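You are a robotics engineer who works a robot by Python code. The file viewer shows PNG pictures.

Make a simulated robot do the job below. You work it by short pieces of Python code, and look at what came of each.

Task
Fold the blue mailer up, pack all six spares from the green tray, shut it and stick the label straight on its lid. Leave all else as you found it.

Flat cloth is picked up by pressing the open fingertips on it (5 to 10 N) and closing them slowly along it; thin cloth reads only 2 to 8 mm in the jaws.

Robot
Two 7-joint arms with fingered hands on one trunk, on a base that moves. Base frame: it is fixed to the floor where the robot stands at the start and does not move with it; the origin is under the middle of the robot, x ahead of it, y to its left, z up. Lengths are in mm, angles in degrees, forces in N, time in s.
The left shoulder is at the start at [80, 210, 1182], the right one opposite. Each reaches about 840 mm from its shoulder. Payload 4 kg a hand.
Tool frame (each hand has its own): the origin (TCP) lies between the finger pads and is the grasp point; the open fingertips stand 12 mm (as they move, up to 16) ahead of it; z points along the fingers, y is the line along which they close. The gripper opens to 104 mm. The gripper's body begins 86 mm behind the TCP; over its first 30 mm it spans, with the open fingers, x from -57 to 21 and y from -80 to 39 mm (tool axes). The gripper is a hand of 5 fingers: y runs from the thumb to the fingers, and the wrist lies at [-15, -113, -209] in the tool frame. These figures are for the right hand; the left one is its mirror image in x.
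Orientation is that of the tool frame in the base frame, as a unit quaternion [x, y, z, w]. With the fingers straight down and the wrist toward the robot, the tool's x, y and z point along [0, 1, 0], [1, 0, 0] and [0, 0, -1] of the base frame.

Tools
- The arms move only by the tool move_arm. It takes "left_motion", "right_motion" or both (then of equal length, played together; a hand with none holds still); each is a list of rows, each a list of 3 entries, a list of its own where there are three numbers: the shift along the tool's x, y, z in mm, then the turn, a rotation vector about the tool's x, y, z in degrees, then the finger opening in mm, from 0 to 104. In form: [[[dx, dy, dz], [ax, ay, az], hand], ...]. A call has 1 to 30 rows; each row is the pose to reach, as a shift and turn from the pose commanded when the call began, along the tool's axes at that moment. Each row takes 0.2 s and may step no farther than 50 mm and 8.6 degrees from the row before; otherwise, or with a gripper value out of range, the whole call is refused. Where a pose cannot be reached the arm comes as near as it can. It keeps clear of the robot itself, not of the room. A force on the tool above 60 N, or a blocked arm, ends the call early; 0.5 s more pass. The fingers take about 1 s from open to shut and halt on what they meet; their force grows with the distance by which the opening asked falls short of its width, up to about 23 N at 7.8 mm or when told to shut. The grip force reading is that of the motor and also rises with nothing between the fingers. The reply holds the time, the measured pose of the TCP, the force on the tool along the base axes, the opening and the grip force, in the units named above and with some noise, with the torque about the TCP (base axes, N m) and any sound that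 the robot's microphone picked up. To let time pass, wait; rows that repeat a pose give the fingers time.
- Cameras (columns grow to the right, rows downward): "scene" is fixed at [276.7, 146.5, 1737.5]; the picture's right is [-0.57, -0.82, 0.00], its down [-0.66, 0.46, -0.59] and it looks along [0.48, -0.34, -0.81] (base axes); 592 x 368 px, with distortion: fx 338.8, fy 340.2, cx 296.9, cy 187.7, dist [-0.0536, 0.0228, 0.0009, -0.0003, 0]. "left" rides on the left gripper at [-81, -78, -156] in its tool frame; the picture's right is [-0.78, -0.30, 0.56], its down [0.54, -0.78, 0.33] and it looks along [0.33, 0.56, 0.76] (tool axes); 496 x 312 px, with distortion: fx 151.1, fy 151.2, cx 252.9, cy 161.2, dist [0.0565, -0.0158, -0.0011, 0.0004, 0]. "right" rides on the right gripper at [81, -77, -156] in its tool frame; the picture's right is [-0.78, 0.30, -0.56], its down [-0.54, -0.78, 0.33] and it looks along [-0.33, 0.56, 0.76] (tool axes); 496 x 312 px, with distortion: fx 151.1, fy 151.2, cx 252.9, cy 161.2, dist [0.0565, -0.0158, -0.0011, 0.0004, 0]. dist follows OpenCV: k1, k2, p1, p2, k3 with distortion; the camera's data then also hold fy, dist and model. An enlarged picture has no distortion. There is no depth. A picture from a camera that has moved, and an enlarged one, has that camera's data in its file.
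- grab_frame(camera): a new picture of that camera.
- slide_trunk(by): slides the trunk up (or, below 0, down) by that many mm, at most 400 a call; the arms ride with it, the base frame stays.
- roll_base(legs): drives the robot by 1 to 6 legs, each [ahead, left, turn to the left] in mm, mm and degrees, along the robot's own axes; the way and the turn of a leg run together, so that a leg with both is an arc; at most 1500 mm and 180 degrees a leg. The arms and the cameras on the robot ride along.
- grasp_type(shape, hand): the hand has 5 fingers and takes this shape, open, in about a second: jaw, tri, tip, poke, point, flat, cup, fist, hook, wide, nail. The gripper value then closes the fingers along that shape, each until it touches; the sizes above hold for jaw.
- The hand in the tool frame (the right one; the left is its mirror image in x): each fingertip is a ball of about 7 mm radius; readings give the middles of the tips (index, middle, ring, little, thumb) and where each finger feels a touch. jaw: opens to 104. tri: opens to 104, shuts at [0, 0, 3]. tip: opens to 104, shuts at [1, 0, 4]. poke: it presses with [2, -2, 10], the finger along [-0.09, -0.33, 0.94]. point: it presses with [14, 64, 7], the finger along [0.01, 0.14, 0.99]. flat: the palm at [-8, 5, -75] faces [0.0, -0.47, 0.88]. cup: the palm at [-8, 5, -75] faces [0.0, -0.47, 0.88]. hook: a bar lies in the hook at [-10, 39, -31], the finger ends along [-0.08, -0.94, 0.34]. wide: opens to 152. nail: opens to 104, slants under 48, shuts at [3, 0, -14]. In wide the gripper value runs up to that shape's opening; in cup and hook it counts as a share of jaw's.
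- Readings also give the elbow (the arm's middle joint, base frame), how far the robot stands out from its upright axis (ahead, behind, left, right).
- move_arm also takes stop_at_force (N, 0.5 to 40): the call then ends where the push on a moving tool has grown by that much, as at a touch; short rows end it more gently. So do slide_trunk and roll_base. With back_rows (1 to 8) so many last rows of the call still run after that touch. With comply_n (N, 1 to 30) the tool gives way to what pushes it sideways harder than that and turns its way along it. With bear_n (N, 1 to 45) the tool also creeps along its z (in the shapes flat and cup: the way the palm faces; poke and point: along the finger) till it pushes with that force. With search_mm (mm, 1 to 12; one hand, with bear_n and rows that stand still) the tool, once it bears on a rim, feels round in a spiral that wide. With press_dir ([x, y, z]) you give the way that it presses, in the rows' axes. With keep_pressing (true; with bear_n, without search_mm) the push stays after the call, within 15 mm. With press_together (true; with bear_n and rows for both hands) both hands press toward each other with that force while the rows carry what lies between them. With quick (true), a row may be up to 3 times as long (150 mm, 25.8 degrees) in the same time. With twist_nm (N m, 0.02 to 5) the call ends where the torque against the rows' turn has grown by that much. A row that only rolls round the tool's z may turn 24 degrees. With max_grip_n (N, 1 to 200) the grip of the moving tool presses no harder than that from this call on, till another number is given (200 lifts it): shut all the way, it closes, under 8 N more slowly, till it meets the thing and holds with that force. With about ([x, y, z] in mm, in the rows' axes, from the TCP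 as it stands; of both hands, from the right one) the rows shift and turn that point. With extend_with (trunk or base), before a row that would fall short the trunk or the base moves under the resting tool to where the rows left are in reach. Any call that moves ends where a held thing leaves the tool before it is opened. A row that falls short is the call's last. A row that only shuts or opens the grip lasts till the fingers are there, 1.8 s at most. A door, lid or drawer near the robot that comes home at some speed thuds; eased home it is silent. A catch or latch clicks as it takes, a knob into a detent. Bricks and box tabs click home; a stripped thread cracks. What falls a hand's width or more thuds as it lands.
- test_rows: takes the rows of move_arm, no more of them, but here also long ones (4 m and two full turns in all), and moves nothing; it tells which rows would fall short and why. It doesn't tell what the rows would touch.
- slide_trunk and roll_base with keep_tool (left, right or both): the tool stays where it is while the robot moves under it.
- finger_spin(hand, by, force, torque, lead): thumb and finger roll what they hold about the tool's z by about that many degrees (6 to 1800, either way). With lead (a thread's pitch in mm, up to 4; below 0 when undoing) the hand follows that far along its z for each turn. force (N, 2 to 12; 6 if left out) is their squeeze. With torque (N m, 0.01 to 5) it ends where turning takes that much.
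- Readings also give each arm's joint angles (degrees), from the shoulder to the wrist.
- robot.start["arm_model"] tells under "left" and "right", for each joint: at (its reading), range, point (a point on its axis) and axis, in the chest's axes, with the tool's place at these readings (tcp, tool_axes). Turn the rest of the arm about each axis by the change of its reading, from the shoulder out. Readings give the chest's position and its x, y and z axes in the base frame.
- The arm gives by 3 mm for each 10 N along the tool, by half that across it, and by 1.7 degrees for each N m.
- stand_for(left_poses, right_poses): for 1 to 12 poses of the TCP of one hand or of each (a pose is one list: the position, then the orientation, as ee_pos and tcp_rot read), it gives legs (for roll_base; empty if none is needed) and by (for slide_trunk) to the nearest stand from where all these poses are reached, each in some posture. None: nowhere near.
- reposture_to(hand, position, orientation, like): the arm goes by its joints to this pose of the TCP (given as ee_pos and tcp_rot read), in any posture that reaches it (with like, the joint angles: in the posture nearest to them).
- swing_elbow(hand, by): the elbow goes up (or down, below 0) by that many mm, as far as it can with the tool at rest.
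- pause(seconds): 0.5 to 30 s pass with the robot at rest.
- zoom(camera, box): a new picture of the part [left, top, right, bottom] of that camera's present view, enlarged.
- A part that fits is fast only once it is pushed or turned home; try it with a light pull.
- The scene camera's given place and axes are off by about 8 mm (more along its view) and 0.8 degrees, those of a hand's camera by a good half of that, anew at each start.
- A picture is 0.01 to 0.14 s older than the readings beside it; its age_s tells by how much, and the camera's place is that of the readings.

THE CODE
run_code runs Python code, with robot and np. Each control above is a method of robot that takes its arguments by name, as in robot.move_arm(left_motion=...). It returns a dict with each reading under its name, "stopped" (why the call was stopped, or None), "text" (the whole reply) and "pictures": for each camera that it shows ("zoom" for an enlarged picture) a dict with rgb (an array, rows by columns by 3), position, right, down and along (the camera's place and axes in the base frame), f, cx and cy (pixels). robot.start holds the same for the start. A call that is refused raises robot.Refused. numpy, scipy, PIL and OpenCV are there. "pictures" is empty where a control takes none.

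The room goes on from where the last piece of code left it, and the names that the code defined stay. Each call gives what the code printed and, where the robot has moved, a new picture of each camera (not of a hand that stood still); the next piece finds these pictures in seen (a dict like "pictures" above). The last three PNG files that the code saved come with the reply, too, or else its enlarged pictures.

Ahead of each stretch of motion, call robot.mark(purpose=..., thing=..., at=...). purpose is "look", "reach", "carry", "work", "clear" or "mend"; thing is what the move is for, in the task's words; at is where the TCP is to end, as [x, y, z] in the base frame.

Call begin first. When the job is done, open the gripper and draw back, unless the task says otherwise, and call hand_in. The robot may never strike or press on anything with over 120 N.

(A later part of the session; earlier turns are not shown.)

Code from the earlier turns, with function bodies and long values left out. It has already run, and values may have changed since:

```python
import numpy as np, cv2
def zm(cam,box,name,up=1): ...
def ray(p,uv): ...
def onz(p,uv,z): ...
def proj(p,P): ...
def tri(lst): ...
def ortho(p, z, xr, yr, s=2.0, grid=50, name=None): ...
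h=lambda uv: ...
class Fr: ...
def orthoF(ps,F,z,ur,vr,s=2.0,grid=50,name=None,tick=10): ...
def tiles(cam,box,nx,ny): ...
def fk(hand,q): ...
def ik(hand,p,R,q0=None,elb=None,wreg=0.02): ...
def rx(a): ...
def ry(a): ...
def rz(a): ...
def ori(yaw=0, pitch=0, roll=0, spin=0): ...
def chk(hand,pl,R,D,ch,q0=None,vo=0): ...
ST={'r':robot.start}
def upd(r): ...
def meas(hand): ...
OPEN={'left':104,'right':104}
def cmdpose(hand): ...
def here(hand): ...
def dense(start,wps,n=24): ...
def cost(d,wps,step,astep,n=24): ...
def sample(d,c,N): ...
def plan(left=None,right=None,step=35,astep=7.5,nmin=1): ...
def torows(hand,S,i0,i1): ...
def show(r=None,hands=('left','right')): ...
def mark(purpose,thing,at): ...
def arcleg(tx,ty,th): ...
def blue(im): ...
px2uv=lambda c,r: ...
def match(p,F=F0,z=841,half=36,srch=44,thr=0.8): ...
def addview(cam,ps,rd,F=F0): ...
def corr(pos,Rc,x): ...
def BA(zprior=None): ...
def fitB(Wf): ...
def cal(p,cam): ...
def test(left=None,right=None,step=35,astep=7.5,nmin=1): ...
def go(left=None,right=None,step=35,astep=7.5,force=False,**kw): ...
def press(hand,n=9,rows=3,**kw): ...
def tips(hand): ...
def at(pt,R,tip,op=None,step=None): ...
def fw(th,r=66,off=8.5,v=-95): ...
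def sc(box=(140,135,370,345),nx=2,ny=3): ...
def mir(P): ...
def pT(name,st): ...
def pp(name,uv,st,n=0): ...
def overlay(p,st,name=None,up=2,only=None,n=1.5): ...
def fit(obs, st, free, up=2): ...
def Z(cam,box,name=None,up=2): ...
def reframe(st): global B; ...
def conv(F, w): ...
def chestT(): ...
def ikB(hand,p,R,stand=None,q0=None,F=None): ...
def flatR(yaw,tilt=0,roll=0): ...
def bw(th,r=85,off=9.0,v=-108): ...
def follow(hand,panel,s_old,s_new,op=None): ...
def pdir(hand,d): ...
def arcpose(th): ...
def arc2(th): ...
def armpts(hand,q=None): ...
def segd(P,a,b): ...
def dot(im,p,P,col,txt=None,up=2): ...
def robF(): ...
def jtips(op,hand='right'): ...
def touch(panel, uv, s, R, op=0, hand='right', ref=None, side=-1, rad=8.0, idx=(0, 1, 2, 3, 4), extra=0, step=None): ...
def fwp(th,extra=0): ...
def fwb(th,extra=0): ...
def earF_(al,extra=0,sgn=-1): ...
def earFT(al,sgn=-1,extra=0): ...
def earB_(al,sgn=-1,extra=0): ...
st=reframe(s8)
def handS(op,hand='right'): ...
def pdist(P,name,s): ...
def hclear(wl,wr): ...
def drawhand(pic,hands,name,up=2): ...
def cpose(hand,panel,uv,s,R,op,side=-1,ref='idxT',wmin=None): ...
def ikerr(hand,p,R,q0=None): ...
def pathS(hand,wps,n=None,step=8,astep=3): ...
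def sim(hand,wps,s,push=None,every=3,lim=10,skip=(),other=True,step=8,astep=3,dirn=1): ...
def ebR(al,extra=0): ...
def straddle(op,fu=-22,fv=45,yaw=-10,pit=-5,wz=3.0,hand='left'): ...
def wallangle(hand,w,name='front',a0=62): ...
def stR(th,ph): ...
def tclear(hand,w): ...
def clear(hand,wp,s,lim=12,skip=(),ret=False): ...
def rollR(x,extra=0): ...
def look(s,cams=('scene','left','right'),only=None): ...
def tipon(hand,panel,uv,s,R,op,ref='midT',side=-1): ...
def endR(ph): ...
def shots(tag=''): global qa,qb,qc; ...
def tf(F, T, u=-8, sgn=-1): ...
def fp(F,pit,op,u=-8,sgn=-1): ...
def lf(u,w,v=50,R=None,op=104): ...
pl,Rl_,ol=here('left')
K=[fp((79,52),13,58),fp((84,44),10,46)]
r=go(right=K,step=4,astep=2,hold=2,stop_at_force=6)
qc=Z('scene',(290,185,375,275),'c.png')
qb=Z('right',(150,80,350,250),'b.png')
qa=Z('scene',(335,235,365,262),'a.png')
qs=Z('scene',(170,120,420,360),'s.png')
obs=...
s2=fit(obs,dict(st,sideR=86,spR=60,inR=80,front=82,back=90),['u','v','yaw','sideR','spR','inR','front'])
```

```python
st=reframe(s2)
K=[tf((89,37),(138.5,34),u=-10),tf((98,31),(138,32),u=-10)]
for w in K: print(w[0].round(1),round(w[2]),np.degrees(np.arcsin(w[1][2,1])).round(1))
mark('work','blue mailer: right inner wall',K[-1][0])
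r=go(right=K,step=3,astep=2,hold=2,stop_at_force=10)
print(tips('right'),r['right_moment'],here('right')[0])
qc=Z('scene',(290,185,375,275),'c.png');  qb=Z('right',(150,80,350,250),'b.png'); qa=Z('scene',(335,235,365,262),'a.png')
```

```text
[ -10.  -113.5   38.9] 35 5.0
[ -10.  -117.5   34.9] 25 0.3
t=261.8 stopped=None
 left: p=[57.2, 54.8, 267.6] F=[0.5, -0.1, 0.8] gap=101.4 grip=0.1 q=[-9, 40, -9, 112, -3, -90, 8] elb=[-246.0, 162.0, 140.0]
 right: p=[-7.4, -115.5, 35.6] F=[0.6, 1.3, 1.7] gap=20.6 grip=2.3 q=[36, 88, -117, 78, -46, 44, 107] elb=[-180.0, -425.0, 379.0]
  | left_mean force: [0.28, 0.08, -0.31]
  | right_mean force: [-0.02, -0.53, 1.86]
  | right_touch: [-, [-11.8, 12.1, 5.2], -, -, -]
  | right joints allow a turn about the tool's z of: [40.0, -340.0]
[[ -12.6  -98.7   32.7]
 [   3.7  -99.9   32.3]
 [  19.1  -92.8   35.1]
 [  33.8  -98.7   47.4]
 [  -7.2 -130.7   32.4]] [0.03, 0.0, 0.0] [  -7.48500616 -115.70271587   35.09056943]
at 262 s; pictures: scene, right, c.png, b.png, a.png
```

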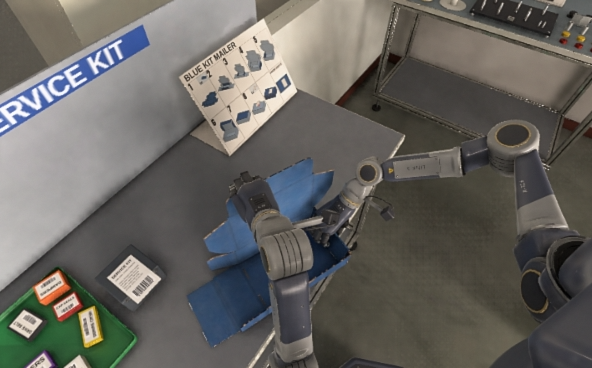

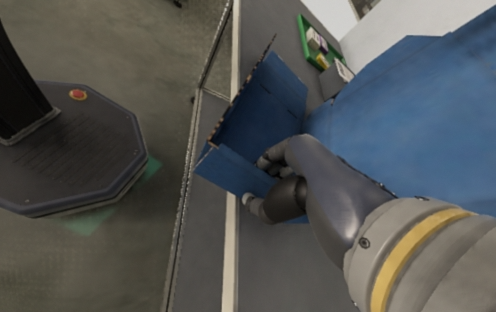

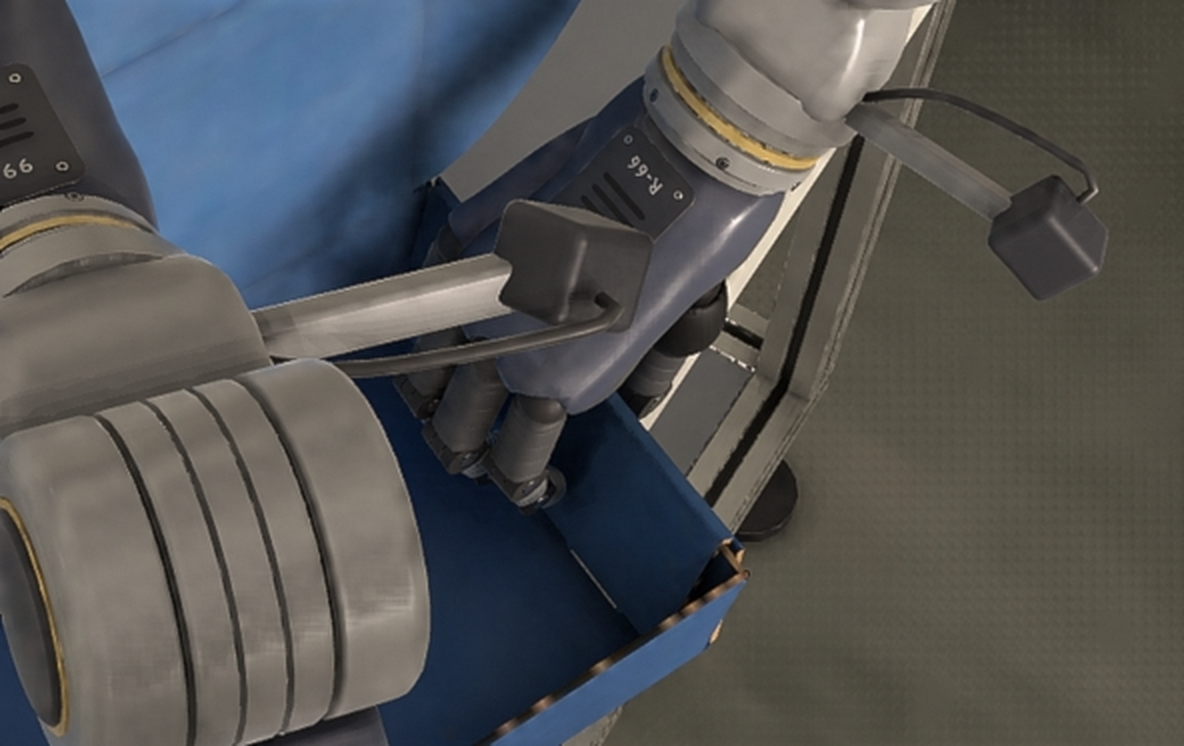

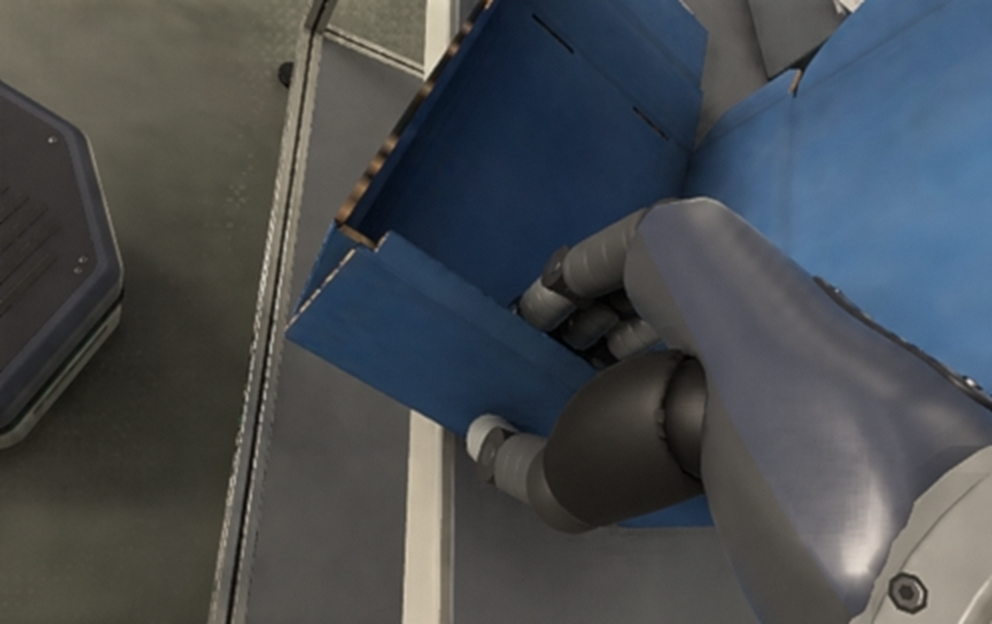

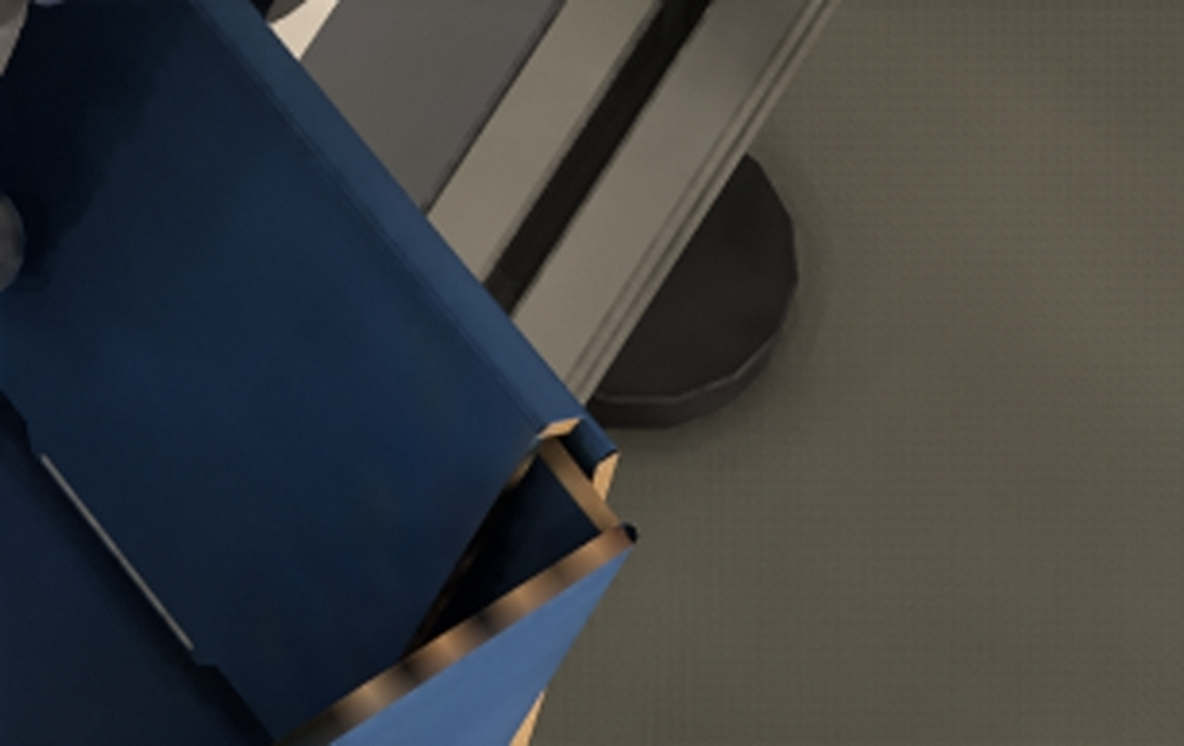

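```python
p,R,op=here('right')
K=[(p+[0,-3,-2],R,14),(p+[0,-5.5,-3.5],R,6),(p+[0,-5.5,-3.5],R,0)]
mark('work','blue mailer: right inner wall, tabs into slots',K[-1][0])
r=go(right=K,step=2,astep=2,hold=3)
print(tips('right'),r['right_moment'],here('right')[0])
qc=Z('scene',(290,185,375,275),'c.png');  qb=Z('right',(150,80,350,250),'b.png'); qa=Z('scene',(330,235,365,265),'a.png')
```

```text
t=262.5 stopped=stopped in row 1 (right hand): the held thing left the tool; the commanded pose is now the measured one
 left: p=[57.3, 54.6, 267.7] F=[0.9, -0.2, 0.7] gap=101.4 grip=0.0 q=[-9, 40, -9, 112, -3, -90, 8] elb=[-246.0, 162.0, 140.0]
 right: p=[-7.5, -115.4, 36.1] F=[0.3, 1.2, 1.1] gap=20.4 grip=0.1 q=[36, 88, -117, 78, -46, 44, 107] elb=[-182.0, -424.0, 383.0]
  | right_touch: [[5.7, 12.2, 5.7], [-11.0, 11.4, 4.7], -, -, -]
  | right joints allow a turn about the tool's z of: [40.0, -340.0]
  | stopped in row 1 (right hand): the held thing left the tool; the commanded pose is now the measured one
[[ -12.9  -98.9   32.1]
 [   3.7  -98.3   32.1]
 [  19.6  -98.2   36. ]
 [  34.   -96.2   48.4]
 [  -7.4 -132.8   33.4]] [0.0, 0.02, 0.0] [  -7.50341188 -115.40860626   36.1       ]
at 262 s; pictures: scene, c.png, b.png, a.png
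```

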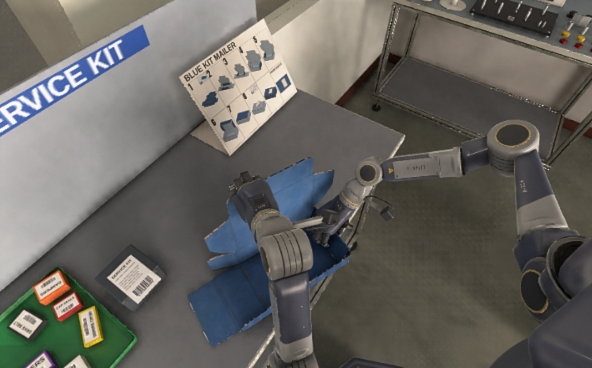

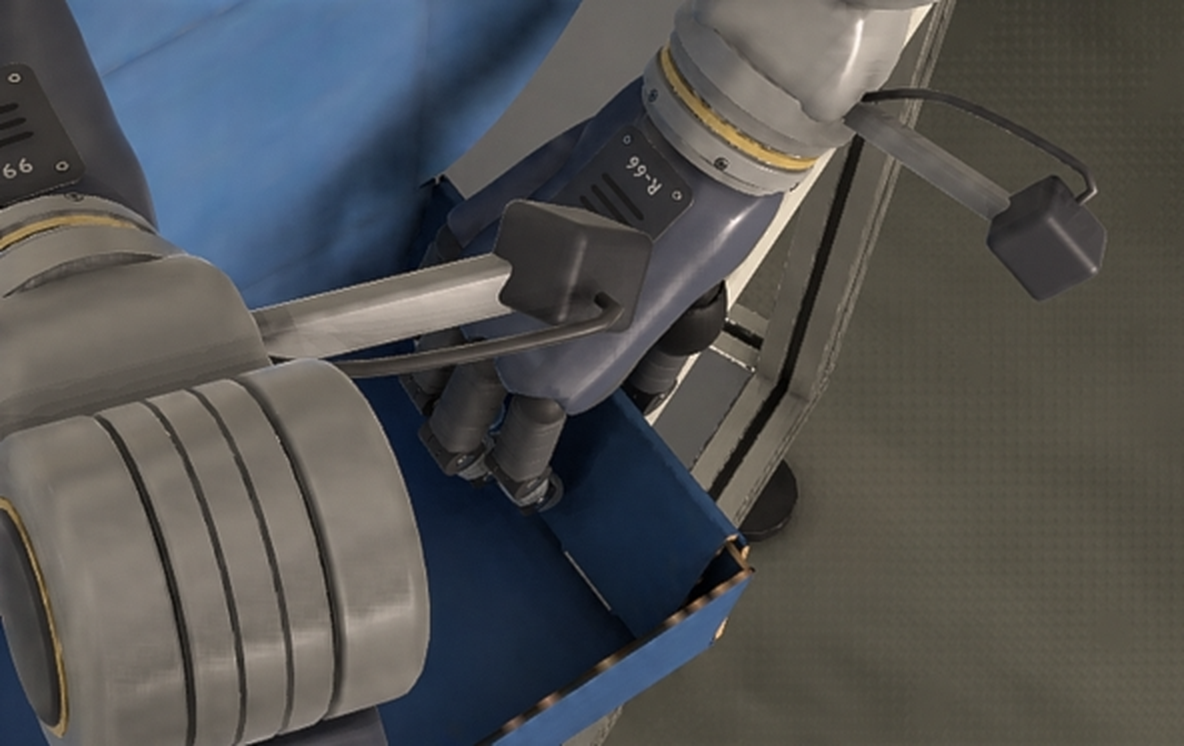

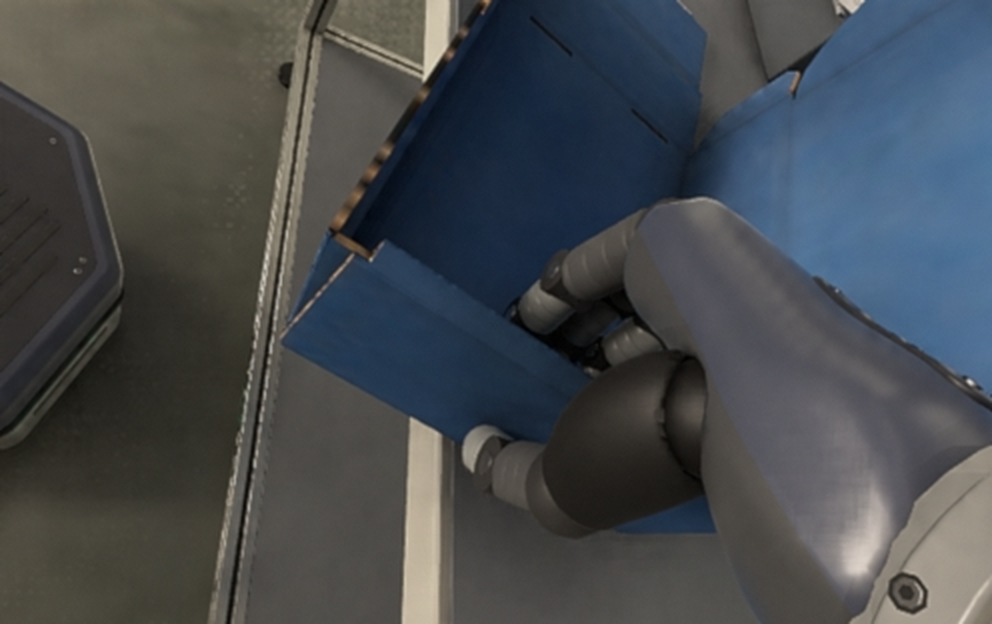

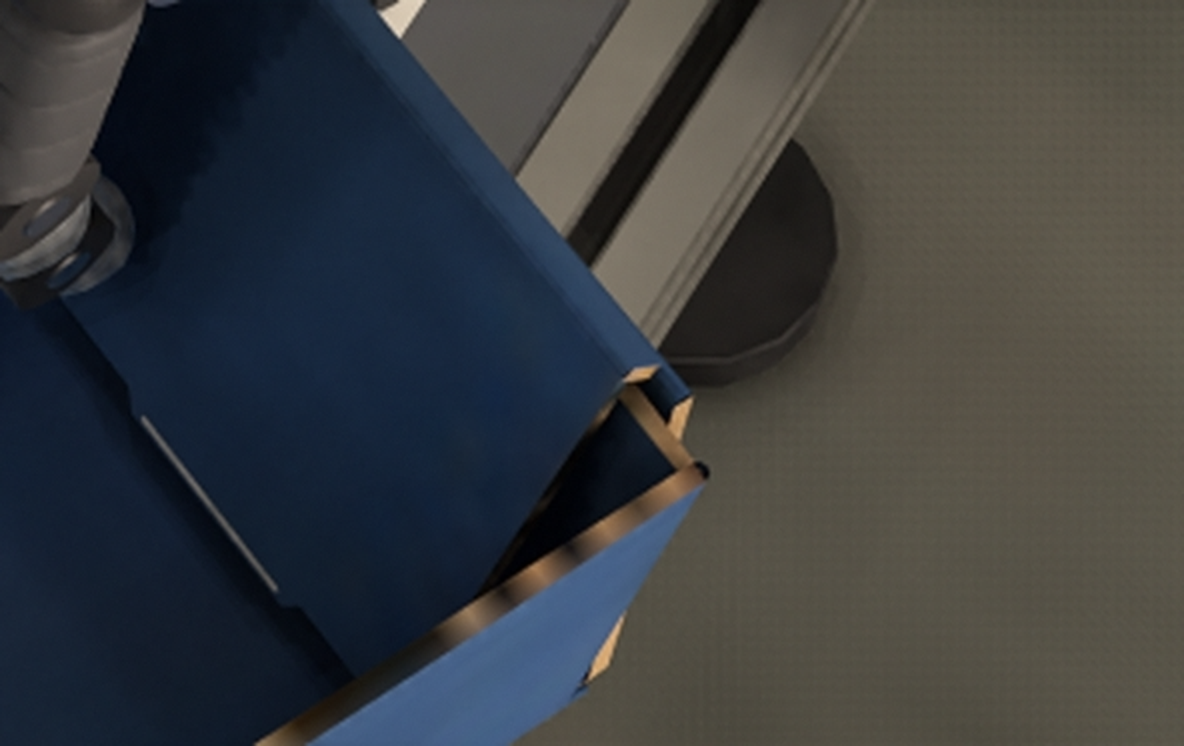

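```python
p,R,op=here('right'); OPEN['right']=0
K=[(p+[0,-5.5,-4],R,0)]
r=go(right=K,step=2.4,astep=2,hold=4)
print(tips('right'),r['right_moment'],here('right')[0])
qc=Z('scene',(290,185,375,275),'c.png');  qb=Z('right',(150,80,350,250),'b.png'); qa=Z('scene',(330,235,365,265),'a.png')
```

```text
t=263.9 stopped=None
 left: p=[57.2, 54.1, 267.8] F=[0.7, -0.4, 0.6] gap=101.4 grip=0.0 q=[-9, 40, -9, 112, -3, -90, 8] elb=[-246.0, 162.0, 140.0]
 right: p=[-8.8, -122.4, 32.0] F=[-0.4, 0.3, 0.0] gap=11.9 grip=23.1 q=[36, 88, -117, 77, -46, 45, 106] elb=[-181.0, -427.0, 378.0]
  | left_mean force: [0.41, 0.14, -0.05]
  | right_mean force: [-0.42, -0.4, 0.06]
  | right_touch: [[4.6, 7.2, 4.3], [-10.1, 6.1, 2.8], [-27.0, 7.1, -0.1], [-43.0, 6.2, -12.2], [0.9, -3.1, 0.6]]
  | right joints allow a turn about the tool's z of: [40.0, -340.0]
[[ -12.5 -110.1   27.4]
 [   1.5 -110.4   30.2]
 [  17.7 -109.8   32.3]
 [  34.  -109.3   43.4]
 [ -10.1 -129.8   31.4]] [0.0, 0.02, 0.11] [  -8.81522344 -122.44630123   32.        ]
at 264 s; pictures: scene, right, c.png, b.png, a.png
```

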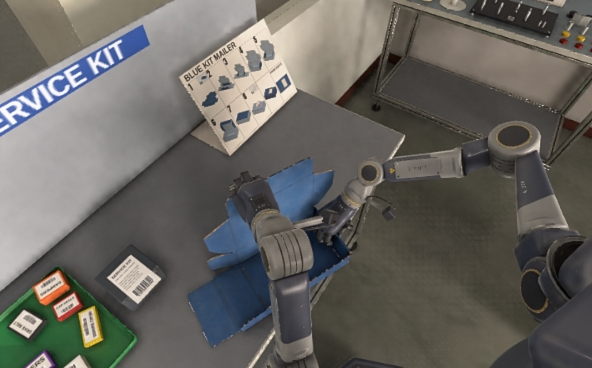

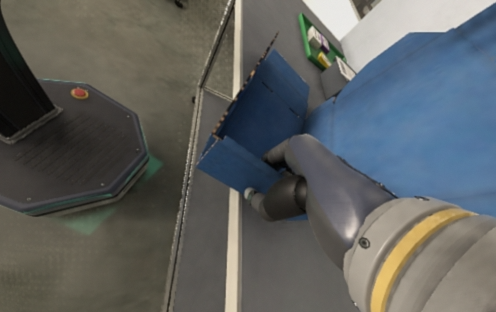

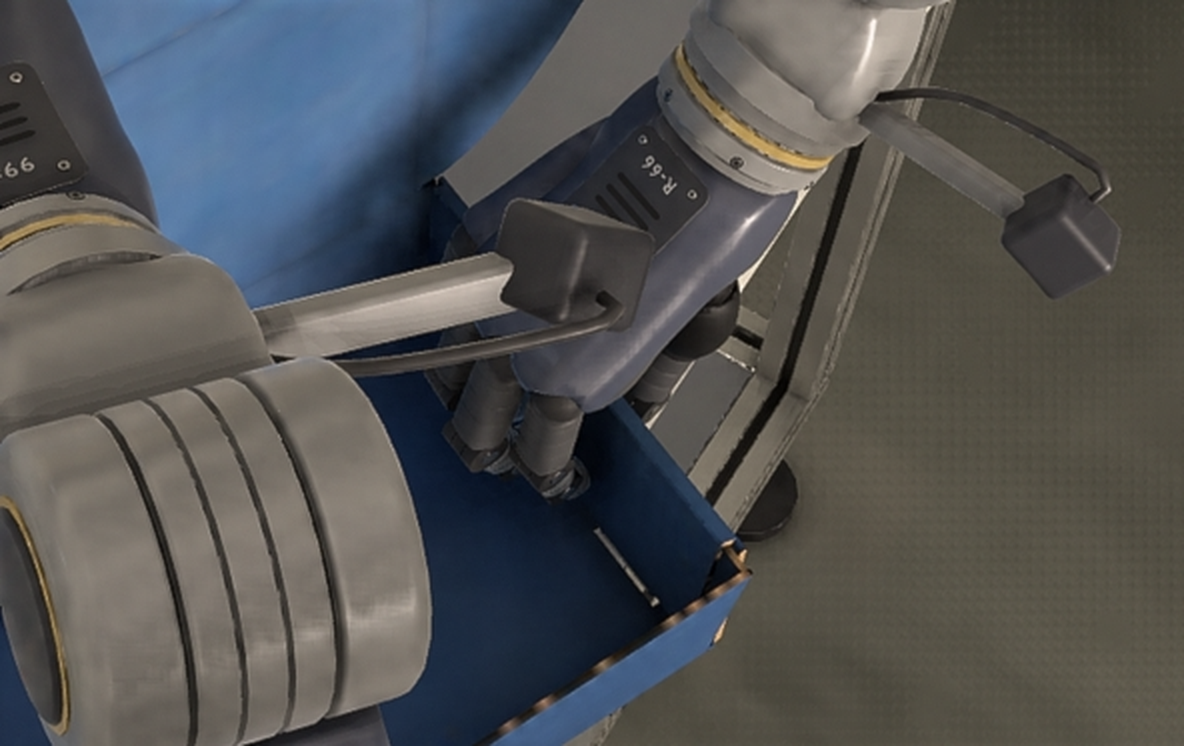

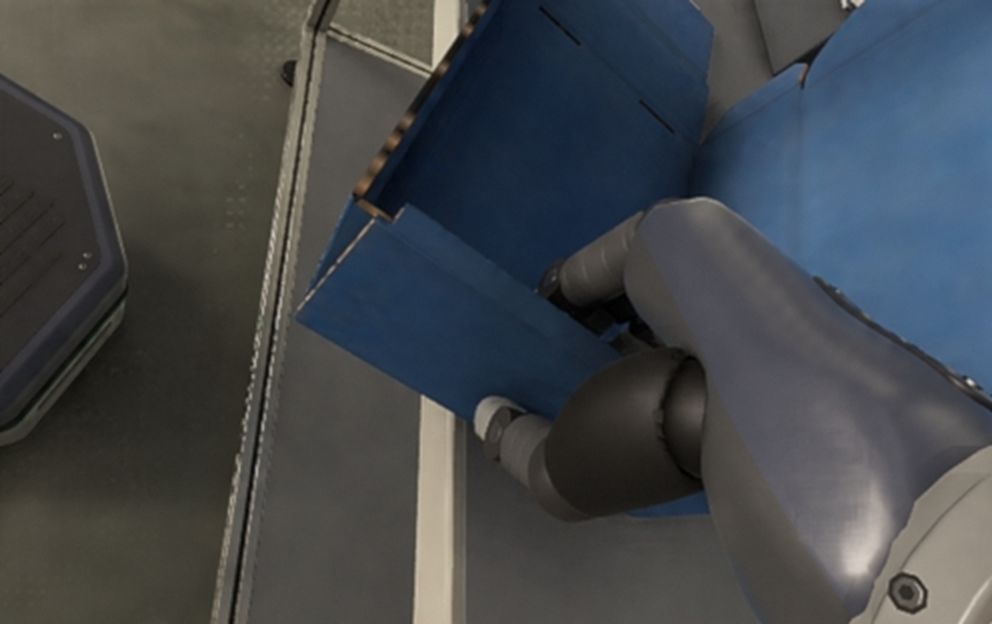

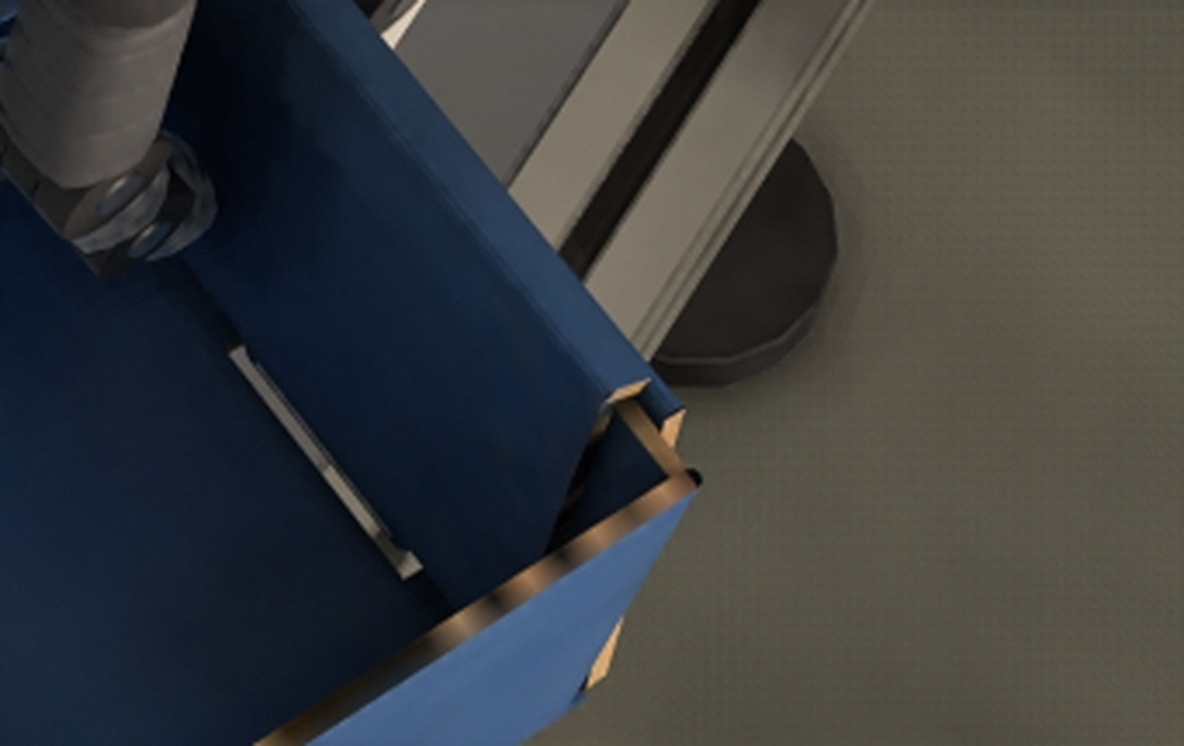

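```python
p,R,op=here('right')
K=[(p+[0,0,-9],ori(90,-3),0)]
mark('work','blue mailer: right inner wall, tabs into slots',K[-1][0])
r=go(right=K,step=2.2,astep=2,hold=2)
print(tips('right'),r['right_moment'],here('right')[0])
qc=Z('scene',(290,185,375,275),'c.png');  qb=Z('right',(150,80,350,250),'b.png'); qa=Z('scene',(330,235,365,265),'a.png')
```

```text
t=265.4 stopped=None
 left: p=[56.5, 53.3, 267.5] F=[0.4, 0.5, 0.3] gap=101.4 grip=0.0 q=[-9, 40, -9, 112, -3, -90, 8] elb=[-246.0, 162.0, 140.0]
 right: p=[-8.5, -121.9, 28.4] F=[-0.8, -1.7, 15.7] gap=10.8 grip=22.6 q=[34, 89, -119, 77, -47, 44, 109] elb=[-177.0, -414.0, 387.0]
  | left_mean force: [0.23, -0.15, 0.17]
  | right_mean force: [-1.71, -2.34, 15.01]
  | right_touch: [[4.2, 7.0, 3.9], [-10.2, 7.2, 2.9], [-26.7, 6.1, -1.5], [-41.4, 5.1, -13.9], [0.0, -3.5, 0.9]]
  | right joints allow a turn about the tool's z of: [30.0, -320.0]
[[ -13.3 -111.5   25.9]
 [   1.9 -110.    26.1]
 [  18.7 -110.3   28.9]
 [  34.2 -111.    41.1]
 [  -8.8 -129.5   27.3]] [0.06, 0.01, 0.14] [  -8.41897408 -121.7833178    23.70607115]
at 265 s; pictures: scene, c.png, b.png, a.png
```

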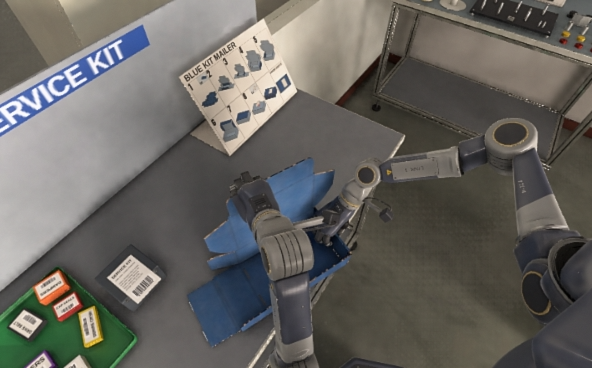

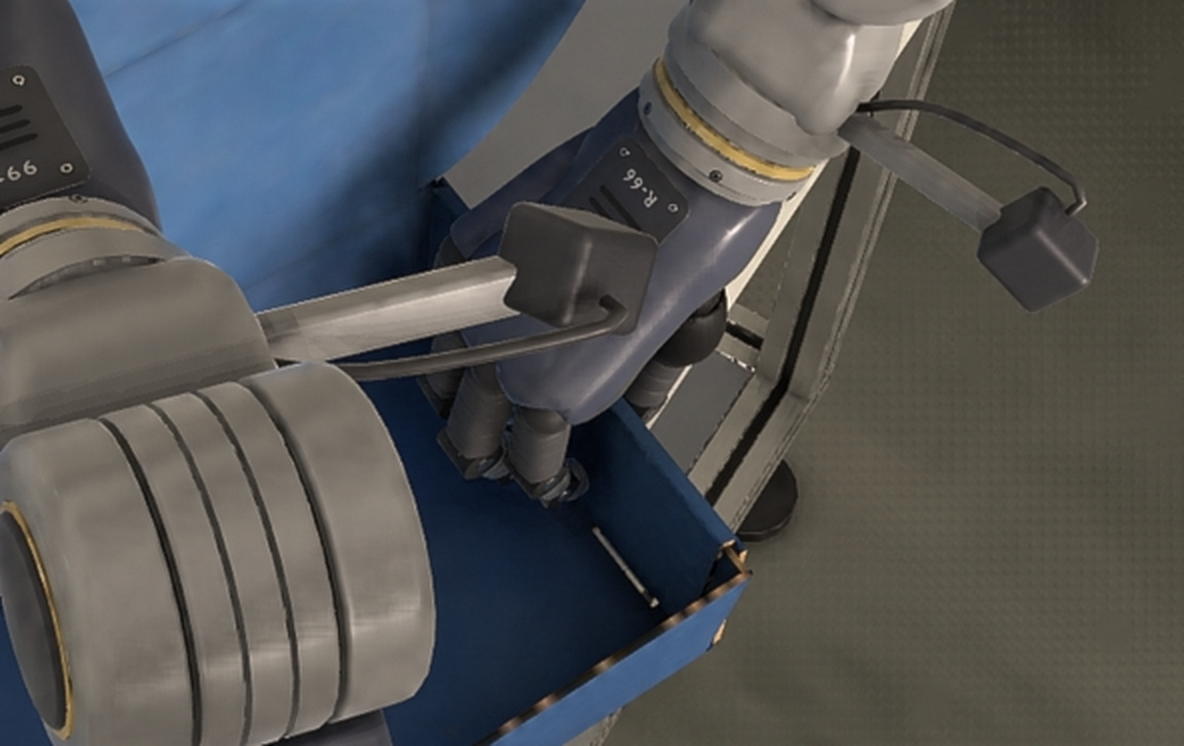

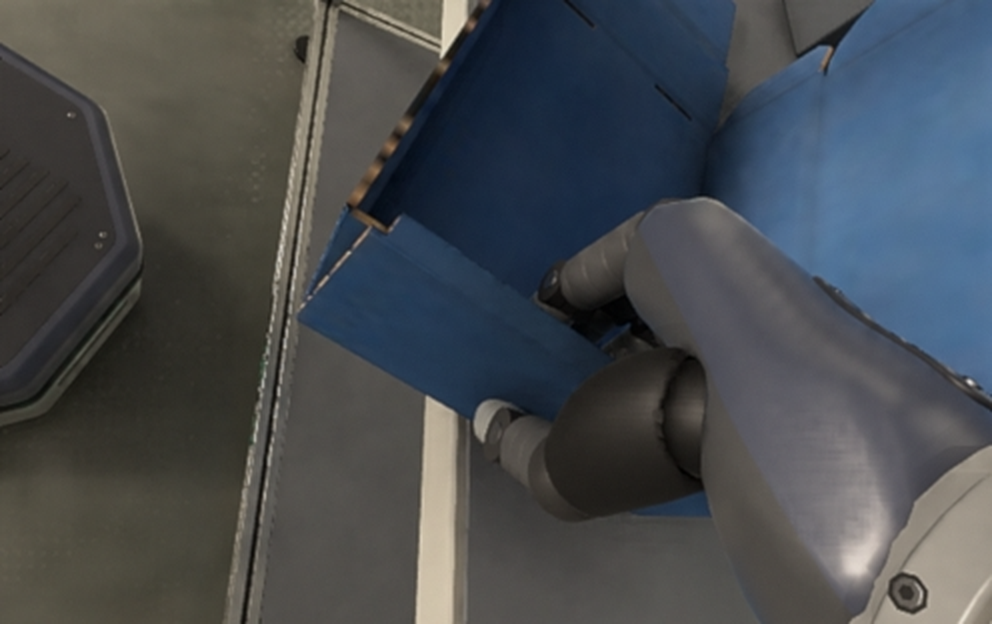

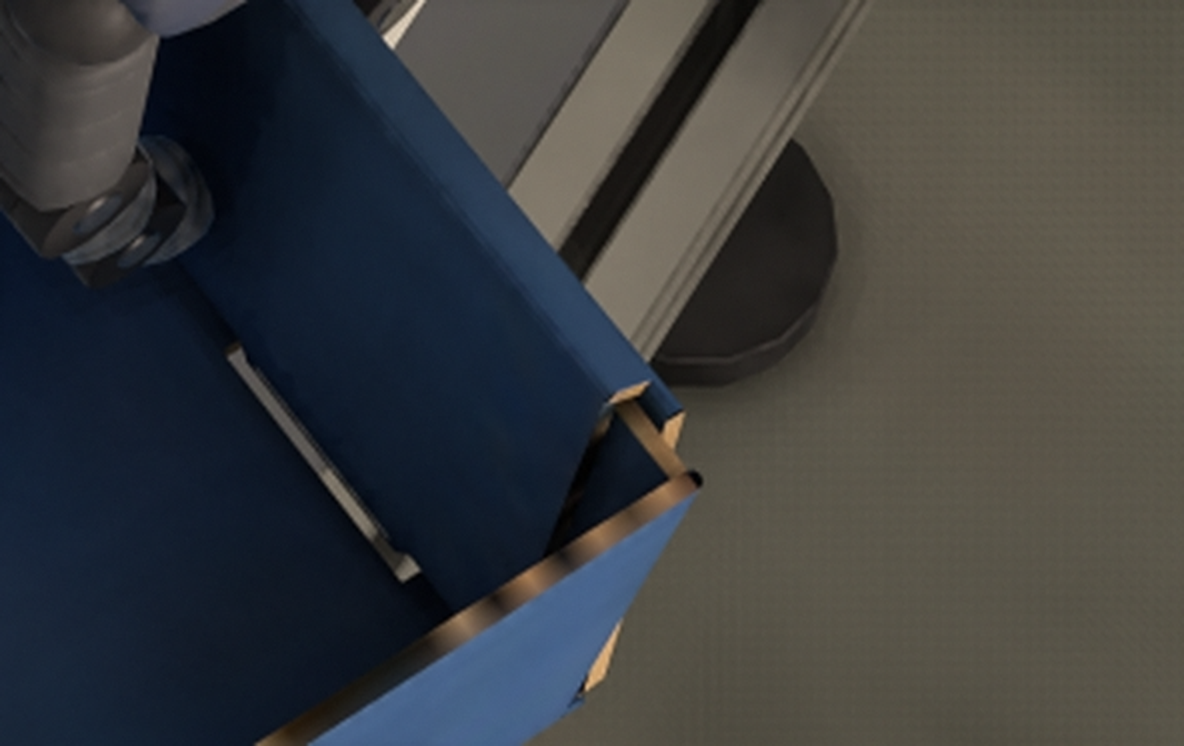

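```python
print([l for l in ST['r']['text'].split('\n') if 'ound' in l or 'click' in l], [k for k in ST['r'] if 'ound' in k or 'hear' in k])
qs=Z('scene',(170,120,420,360),'s.png')
obs=[(qa,(678,418),'sideR',(-82.7,-203.5)),(qa,(692,482),'front',(-156.4,-125)),(qa,(592,688),'sideR',(-82.7,-128.5)),(qa,(232,352),'base',(-26.5,-119.5)),(qa,(402,580),'base',(-60,-119.5)),
 (qb,(301,316),'sideR',(-82.7,-128.5)),(qb,(372,228),'sideR',(-82.7,-203.5)),(qb,(352,203),'front',(-156.4,-125)),(qc,(441,180),'sideR',(82.7,-203.5)),(qb,(655,85),'base',(26.5,121.7)),(qb,(690,120),'base',(60,121.7))]
s2=fit(obs,dict(st,sideR=90,spR=80,inR=100,front=82,back=90),['u','v','yaw','sideR','front'])
overlay(qa,s2,'a.png'); overlay(qs,s2,'s.png')
```

```text
[] []
{'u': 0.2, 'v': 3.9, 'yaw': -0.2, 'sideR': 90.3, 'front': 83.1} res [1.1 1.1 2.1 0.9 0.3 2.8 0.9 1.1 0.4 0.4 1.1]
at 265 s; pictures: a.png, s.png
```

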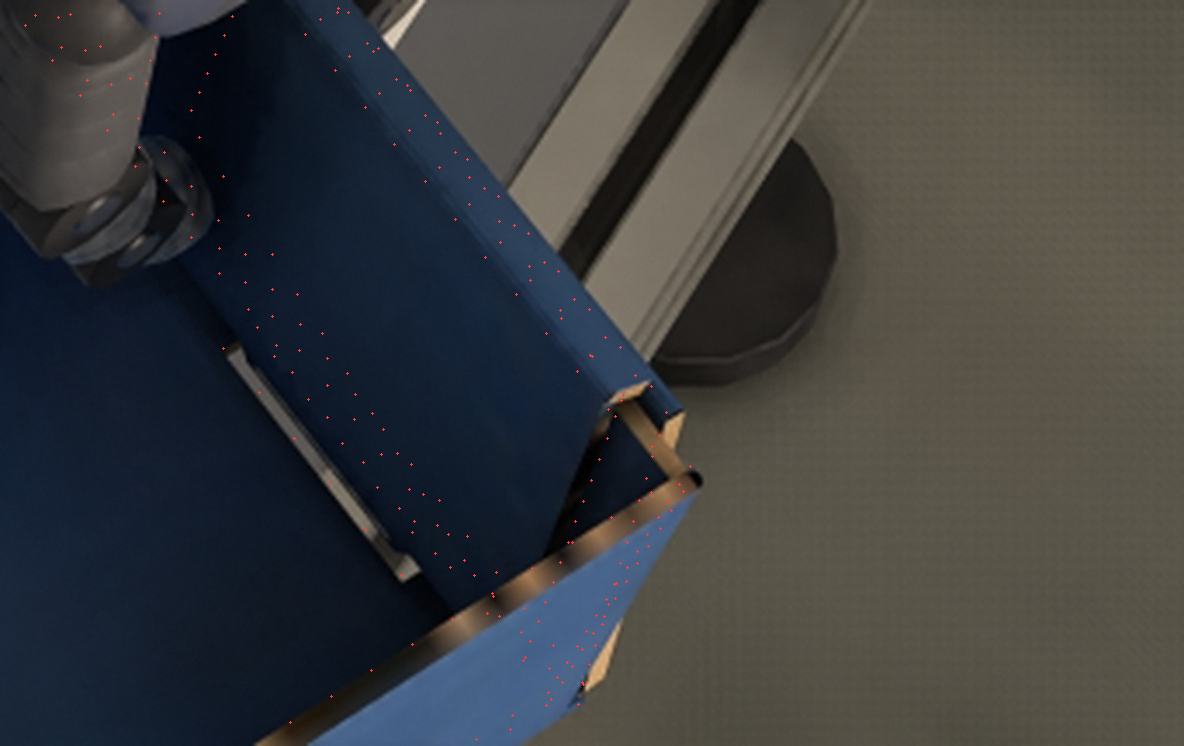

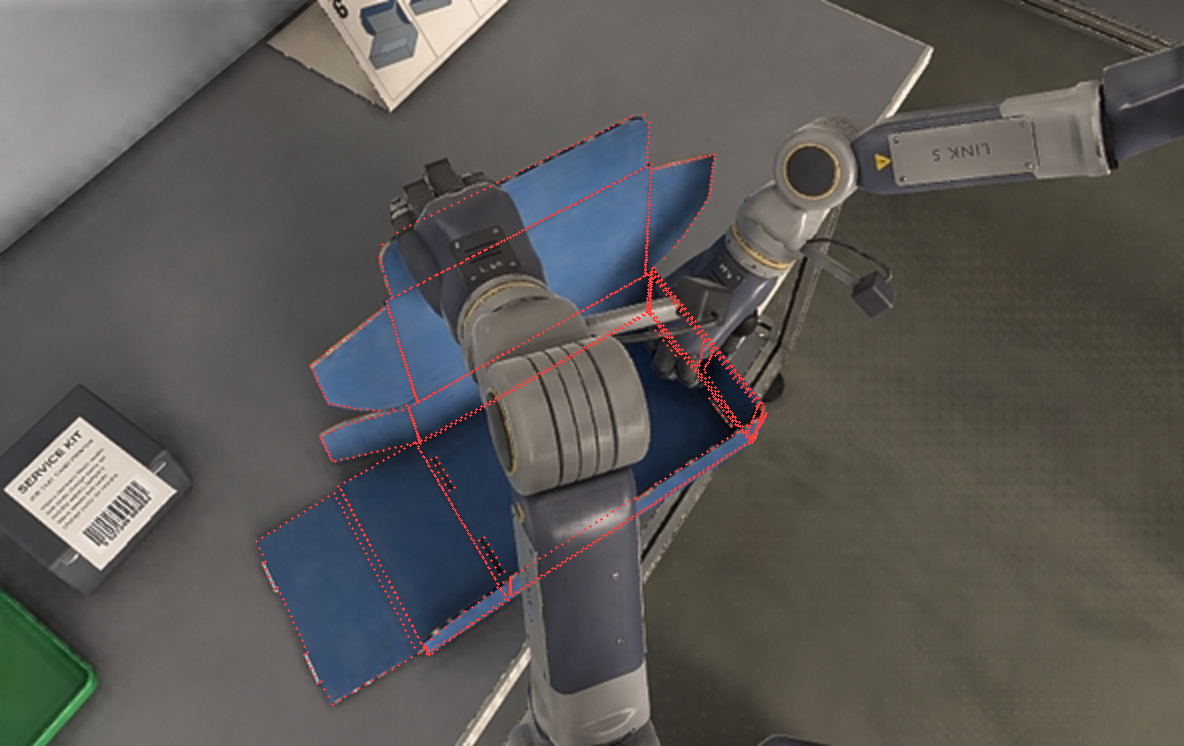

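```python
st=reframe(s2); st.update(efR=90,ebR=90)
p0,R0,_=here('left')
wl0=straddle(78,fu=-26,wz=6)
wpL=[(p0+[10,0,10],R0,104),(p0+[8,0,40],R0,104),(p0+[-35,0,36],R0,104),(np.array([-45,46,230.]),ori(-10,12),95),(wl0[0]+[-2,0,95],wl0[1],80),(wl0[0]+[0,0,25],wl0[1],78),wl0]
sim('left',wpL,st,lim=14,every=4)
ok,t=test(left=wpL); print(t)
mark('reach','blue mailer: front wall',wl0[0])
r=go(left=wpL,step=26,astep=6)
if not r['stopped']: press('left',18,rows=3,press_dir=pdir('left',[0,0,-1]))
qa=Z('left',(255,0,455,125),'a.png'); qb=Z('left',(280,35,390,105),'b.png')
```

```text
0 [62, 50, 273] 104  {'tuck': (8.5, 'idx1', [385.0, 36.0])} 
4 [64, 50, 303] 104  {} 
8 [37, 50, 305] 104  {'tuck': (13.2, 'midT', [385.0, 52.0])} 
12 [10, 49, 291] 103  {'tuck': (11.4, 'rngT', [385.0, 68.0])} 
16 [-11, 48, 268] 100  {} 
20 [-32, 47, 244] 97  {} 
24 [-48, 46, 217] 93  {} 
28 [-56, 44, 186] 89  {} 
32 [-64, 43, 156] 85  {} 
36 [-72, 42, 125] 81  {} 
40 [-74, 42, 93] 79  {} 
44 [-73, 42, 61] 78  {} 
48 [-73, 42, 29] 78  {'base': (11.0, 'midT', [-26.0, 45.0]), 'front': (13.3, 'thb2', [-156.0, 46.0])} 
49 [-73, 42, 21] 78  {'base': (3.0, 'midT', [-26.0, 45.0]), 'front': (9.8, 'thb1', [-156.0, 44.0]), 'table': (6.0, 'midT')} 
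12 rows: every row is in reach
t=269.1 stopped=None
 left: p=[-73.0, 43.8, 21.3] F=[-0.3, -0.7, -0.8] gap=78.8 grip=0.2 q=[-12, 8, -12, 110, -6, -86, 12] elb=[-396.0, 177.0, 84.0]
 right: p=[-8.0, -125.7, 28.4] F=[-1.5, -1.1, 14.1] gap=11.4 grip=23.3 q=[34, 89, -119, 77, -47, 44, 109] elb=[-177.0, -420.0, 384.0]
  | right_touch: [[7.1, 5.9, 2.4], [-11.4, 5.9, 2.8], [-28.0, 5.3, -0.5], [-42.2, 4.5, -11.9], [1.3, -2.5, 1.3]]
  | left joints allow a turn about the tool's z of: [220.0, -60.0]
t=269.9 stopped=None
 left: p=[-70.3, 42.8, 16.9] F=[-2.0, 1.2, 14.9] gap=77.1 grip=0.0 q=[-12, 6, -12, 110, -6, -83, 12] elb=[-406.0, 181.0, 81.0]
  | left_mean force: [-0.4, 0.4, 8.28]
  | left_still pressing with: 18
  | left_touch: [[-9.7, 49.1, 10.6], [9.0, 43.7, 11.3], -, -, -]
  | right_mean force: [-0.46, -1.04, 13.1]
  | right_touch: [[6.4, 6.2, 2.9], [-10.7, 5.6, 3.0], [-27.7, 5.6, -0.2], [-41.5, 4.7, -11.9], [-0.3, -2.3, 1.4]]
  | left joints allow a turn about the tool's z of: [210.0, -190.0]
at 270 s; pictures: scene, left, a.png, b.png
```

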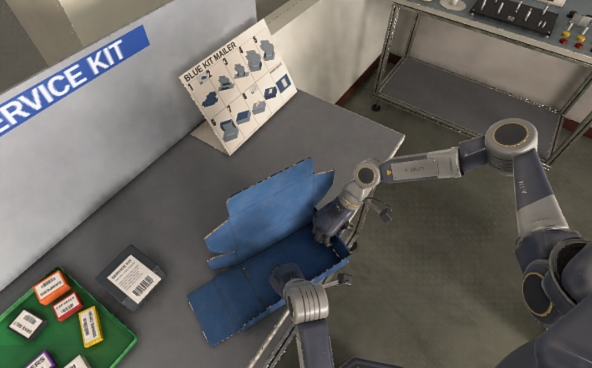

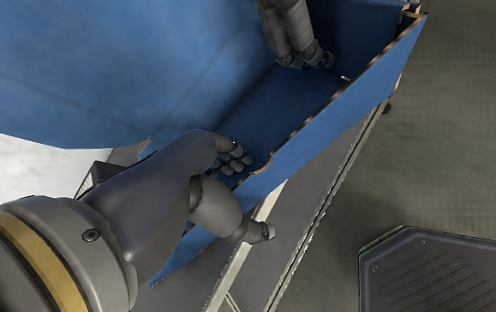

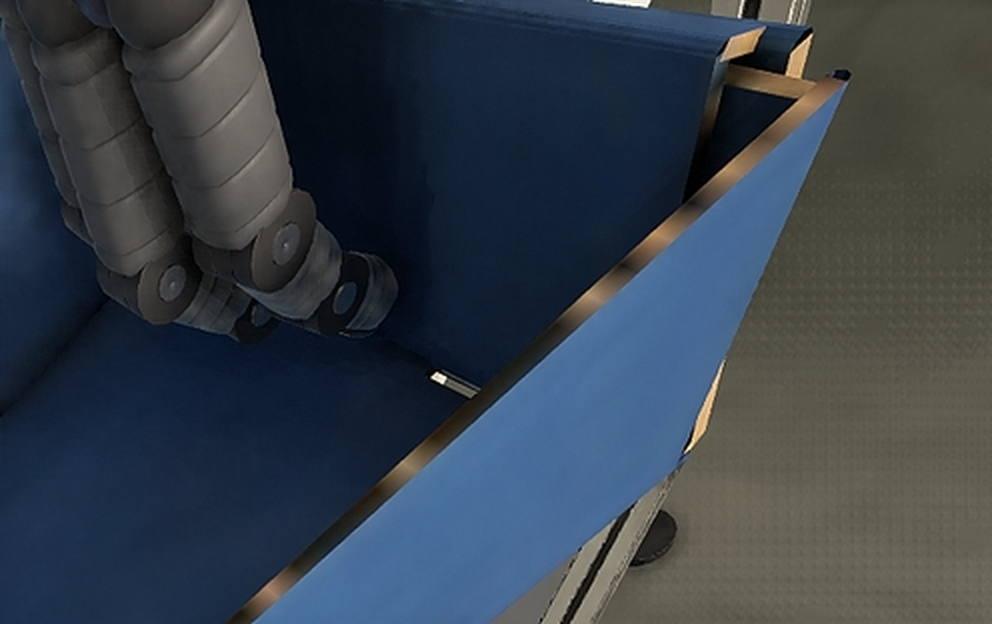

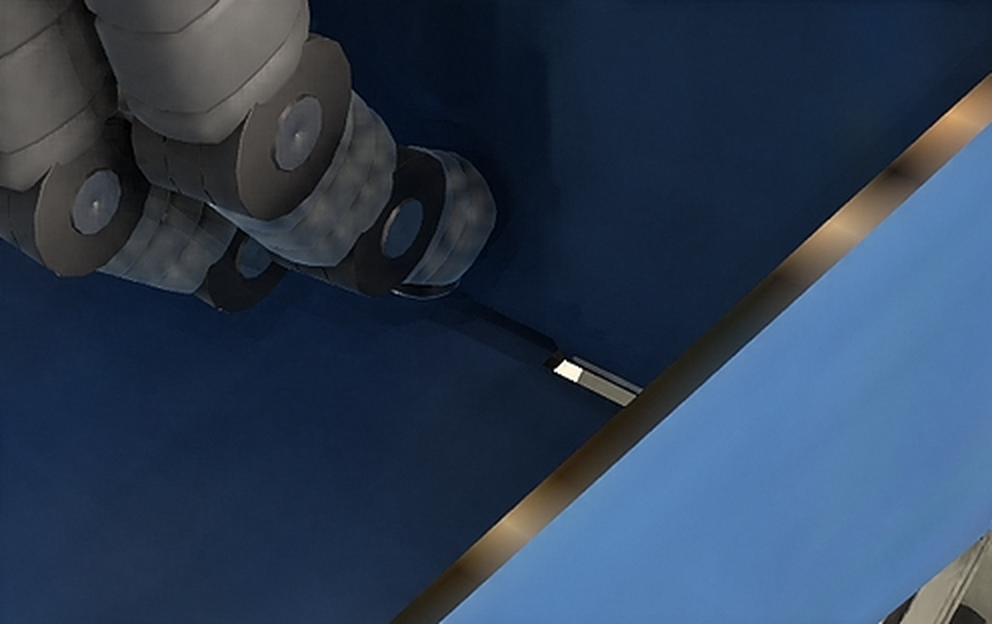

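```python
p,R,op=here('right')
mark('work','blue mailer: front wall upright',straddle(48,fu=-26)[0])
r=go(right=[(p+[0,0,3.5],R,0)],step=4,hold=1,max_grip_n=7)
ops=[71,64,58,53,48]
rows=[[[0,(78-o)/2,0],[0,0,0],o] for o in ops]; rows+= [rows[-1]]*2
r=upd(robot.move_arm(left_motion=rows,bear_n=20,keep_pressing=True,press_dir=pdir('left',[0,0,-1]))); OPEN['left']=48; show(r)
print(tips('left'))
qa=Z('left',(255,0,455,125),'a.png'); qb=Z('scene',(330,235,365,265),'b.png'); qs=Z('scene',(170,120,420,360)); overlay(qs,dict(st,front=89),'s.png')
```

```text
t=270.8 stopped=None
 left: p=[-70.1, 42.8, 17.2] F=[-5.5, 1.5, 19.0] gap=79.4 grip=0.0 q=[-12, 6, -12, 110, -6, -82, 12] elb=[-412.0, 183.0, 84.0]
 right: p=[-8.6, -125.4, 28.3] F=[0.7, 0.1, 5.6] gap=12.5 grip=8.0 q=[34, 89, -119, 77, -47, 44, 109] elb=[-173.0, -420.0, 387.0]
  | left_still pressing with: 18
  | left_touch: [[-10.5, 49.1, 12.2], [9.2, 44.6, 12.1], -, -, -]
  | right_touch: [[6.3, 5.1, 4.5], -, [-27.7, 5.6, 0.0], -, [0.2, -3.2, 0.8]]
  | right joints allow a turn about the tool's z of: [30.0, -320.0]
t=272.6 stopped=None
 left: p=[-56.9, 39.5, 15.5] F=[-8.7, 2.2, 20.8] gap=51.4 grip=11.0 q=[-12, 8, -11, 108, -5, -82, 12] elb=[-399.0, 180.0, 83.0]
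 right: p=[-7.2, -124.8, 29.0] F=[3.0, 0.8, 3.9] gap=10.9 grip=7.1 q=[34, 89, -119, 77, -47, 44, 109] elb=[-173.0, -423.0, 389.0]
  | left_mean force: [-8.31, 1.52, 21.21]
  | left_still pressing with: 20
  | left_touch: [[-9.1, 35.1, 12.1], -, -, -, [-1.5, -29.9, -58.7]]
  | right_mean force: [1.97, 1.6, 3.69]
  | right_touch: [[6.7, 5.7, 4.5], [-11.4, 5.9, 3.0], [-26.7, 6.2, -0.2], -, [0.4, -3.1, 1.9]]
  | left joints allow a turn about the tool's z of: [210.0, -70.0]
[[-26.   27.    9.8]
 [-20.8  44.2  11. ]
 [-16.2  59.5  12.4]
 [-12.2  75.1  25.2]
 [-89.1  43.8  14. ]]
at 273 s; pictures: scene, left, a.png, b.png, s.png
```

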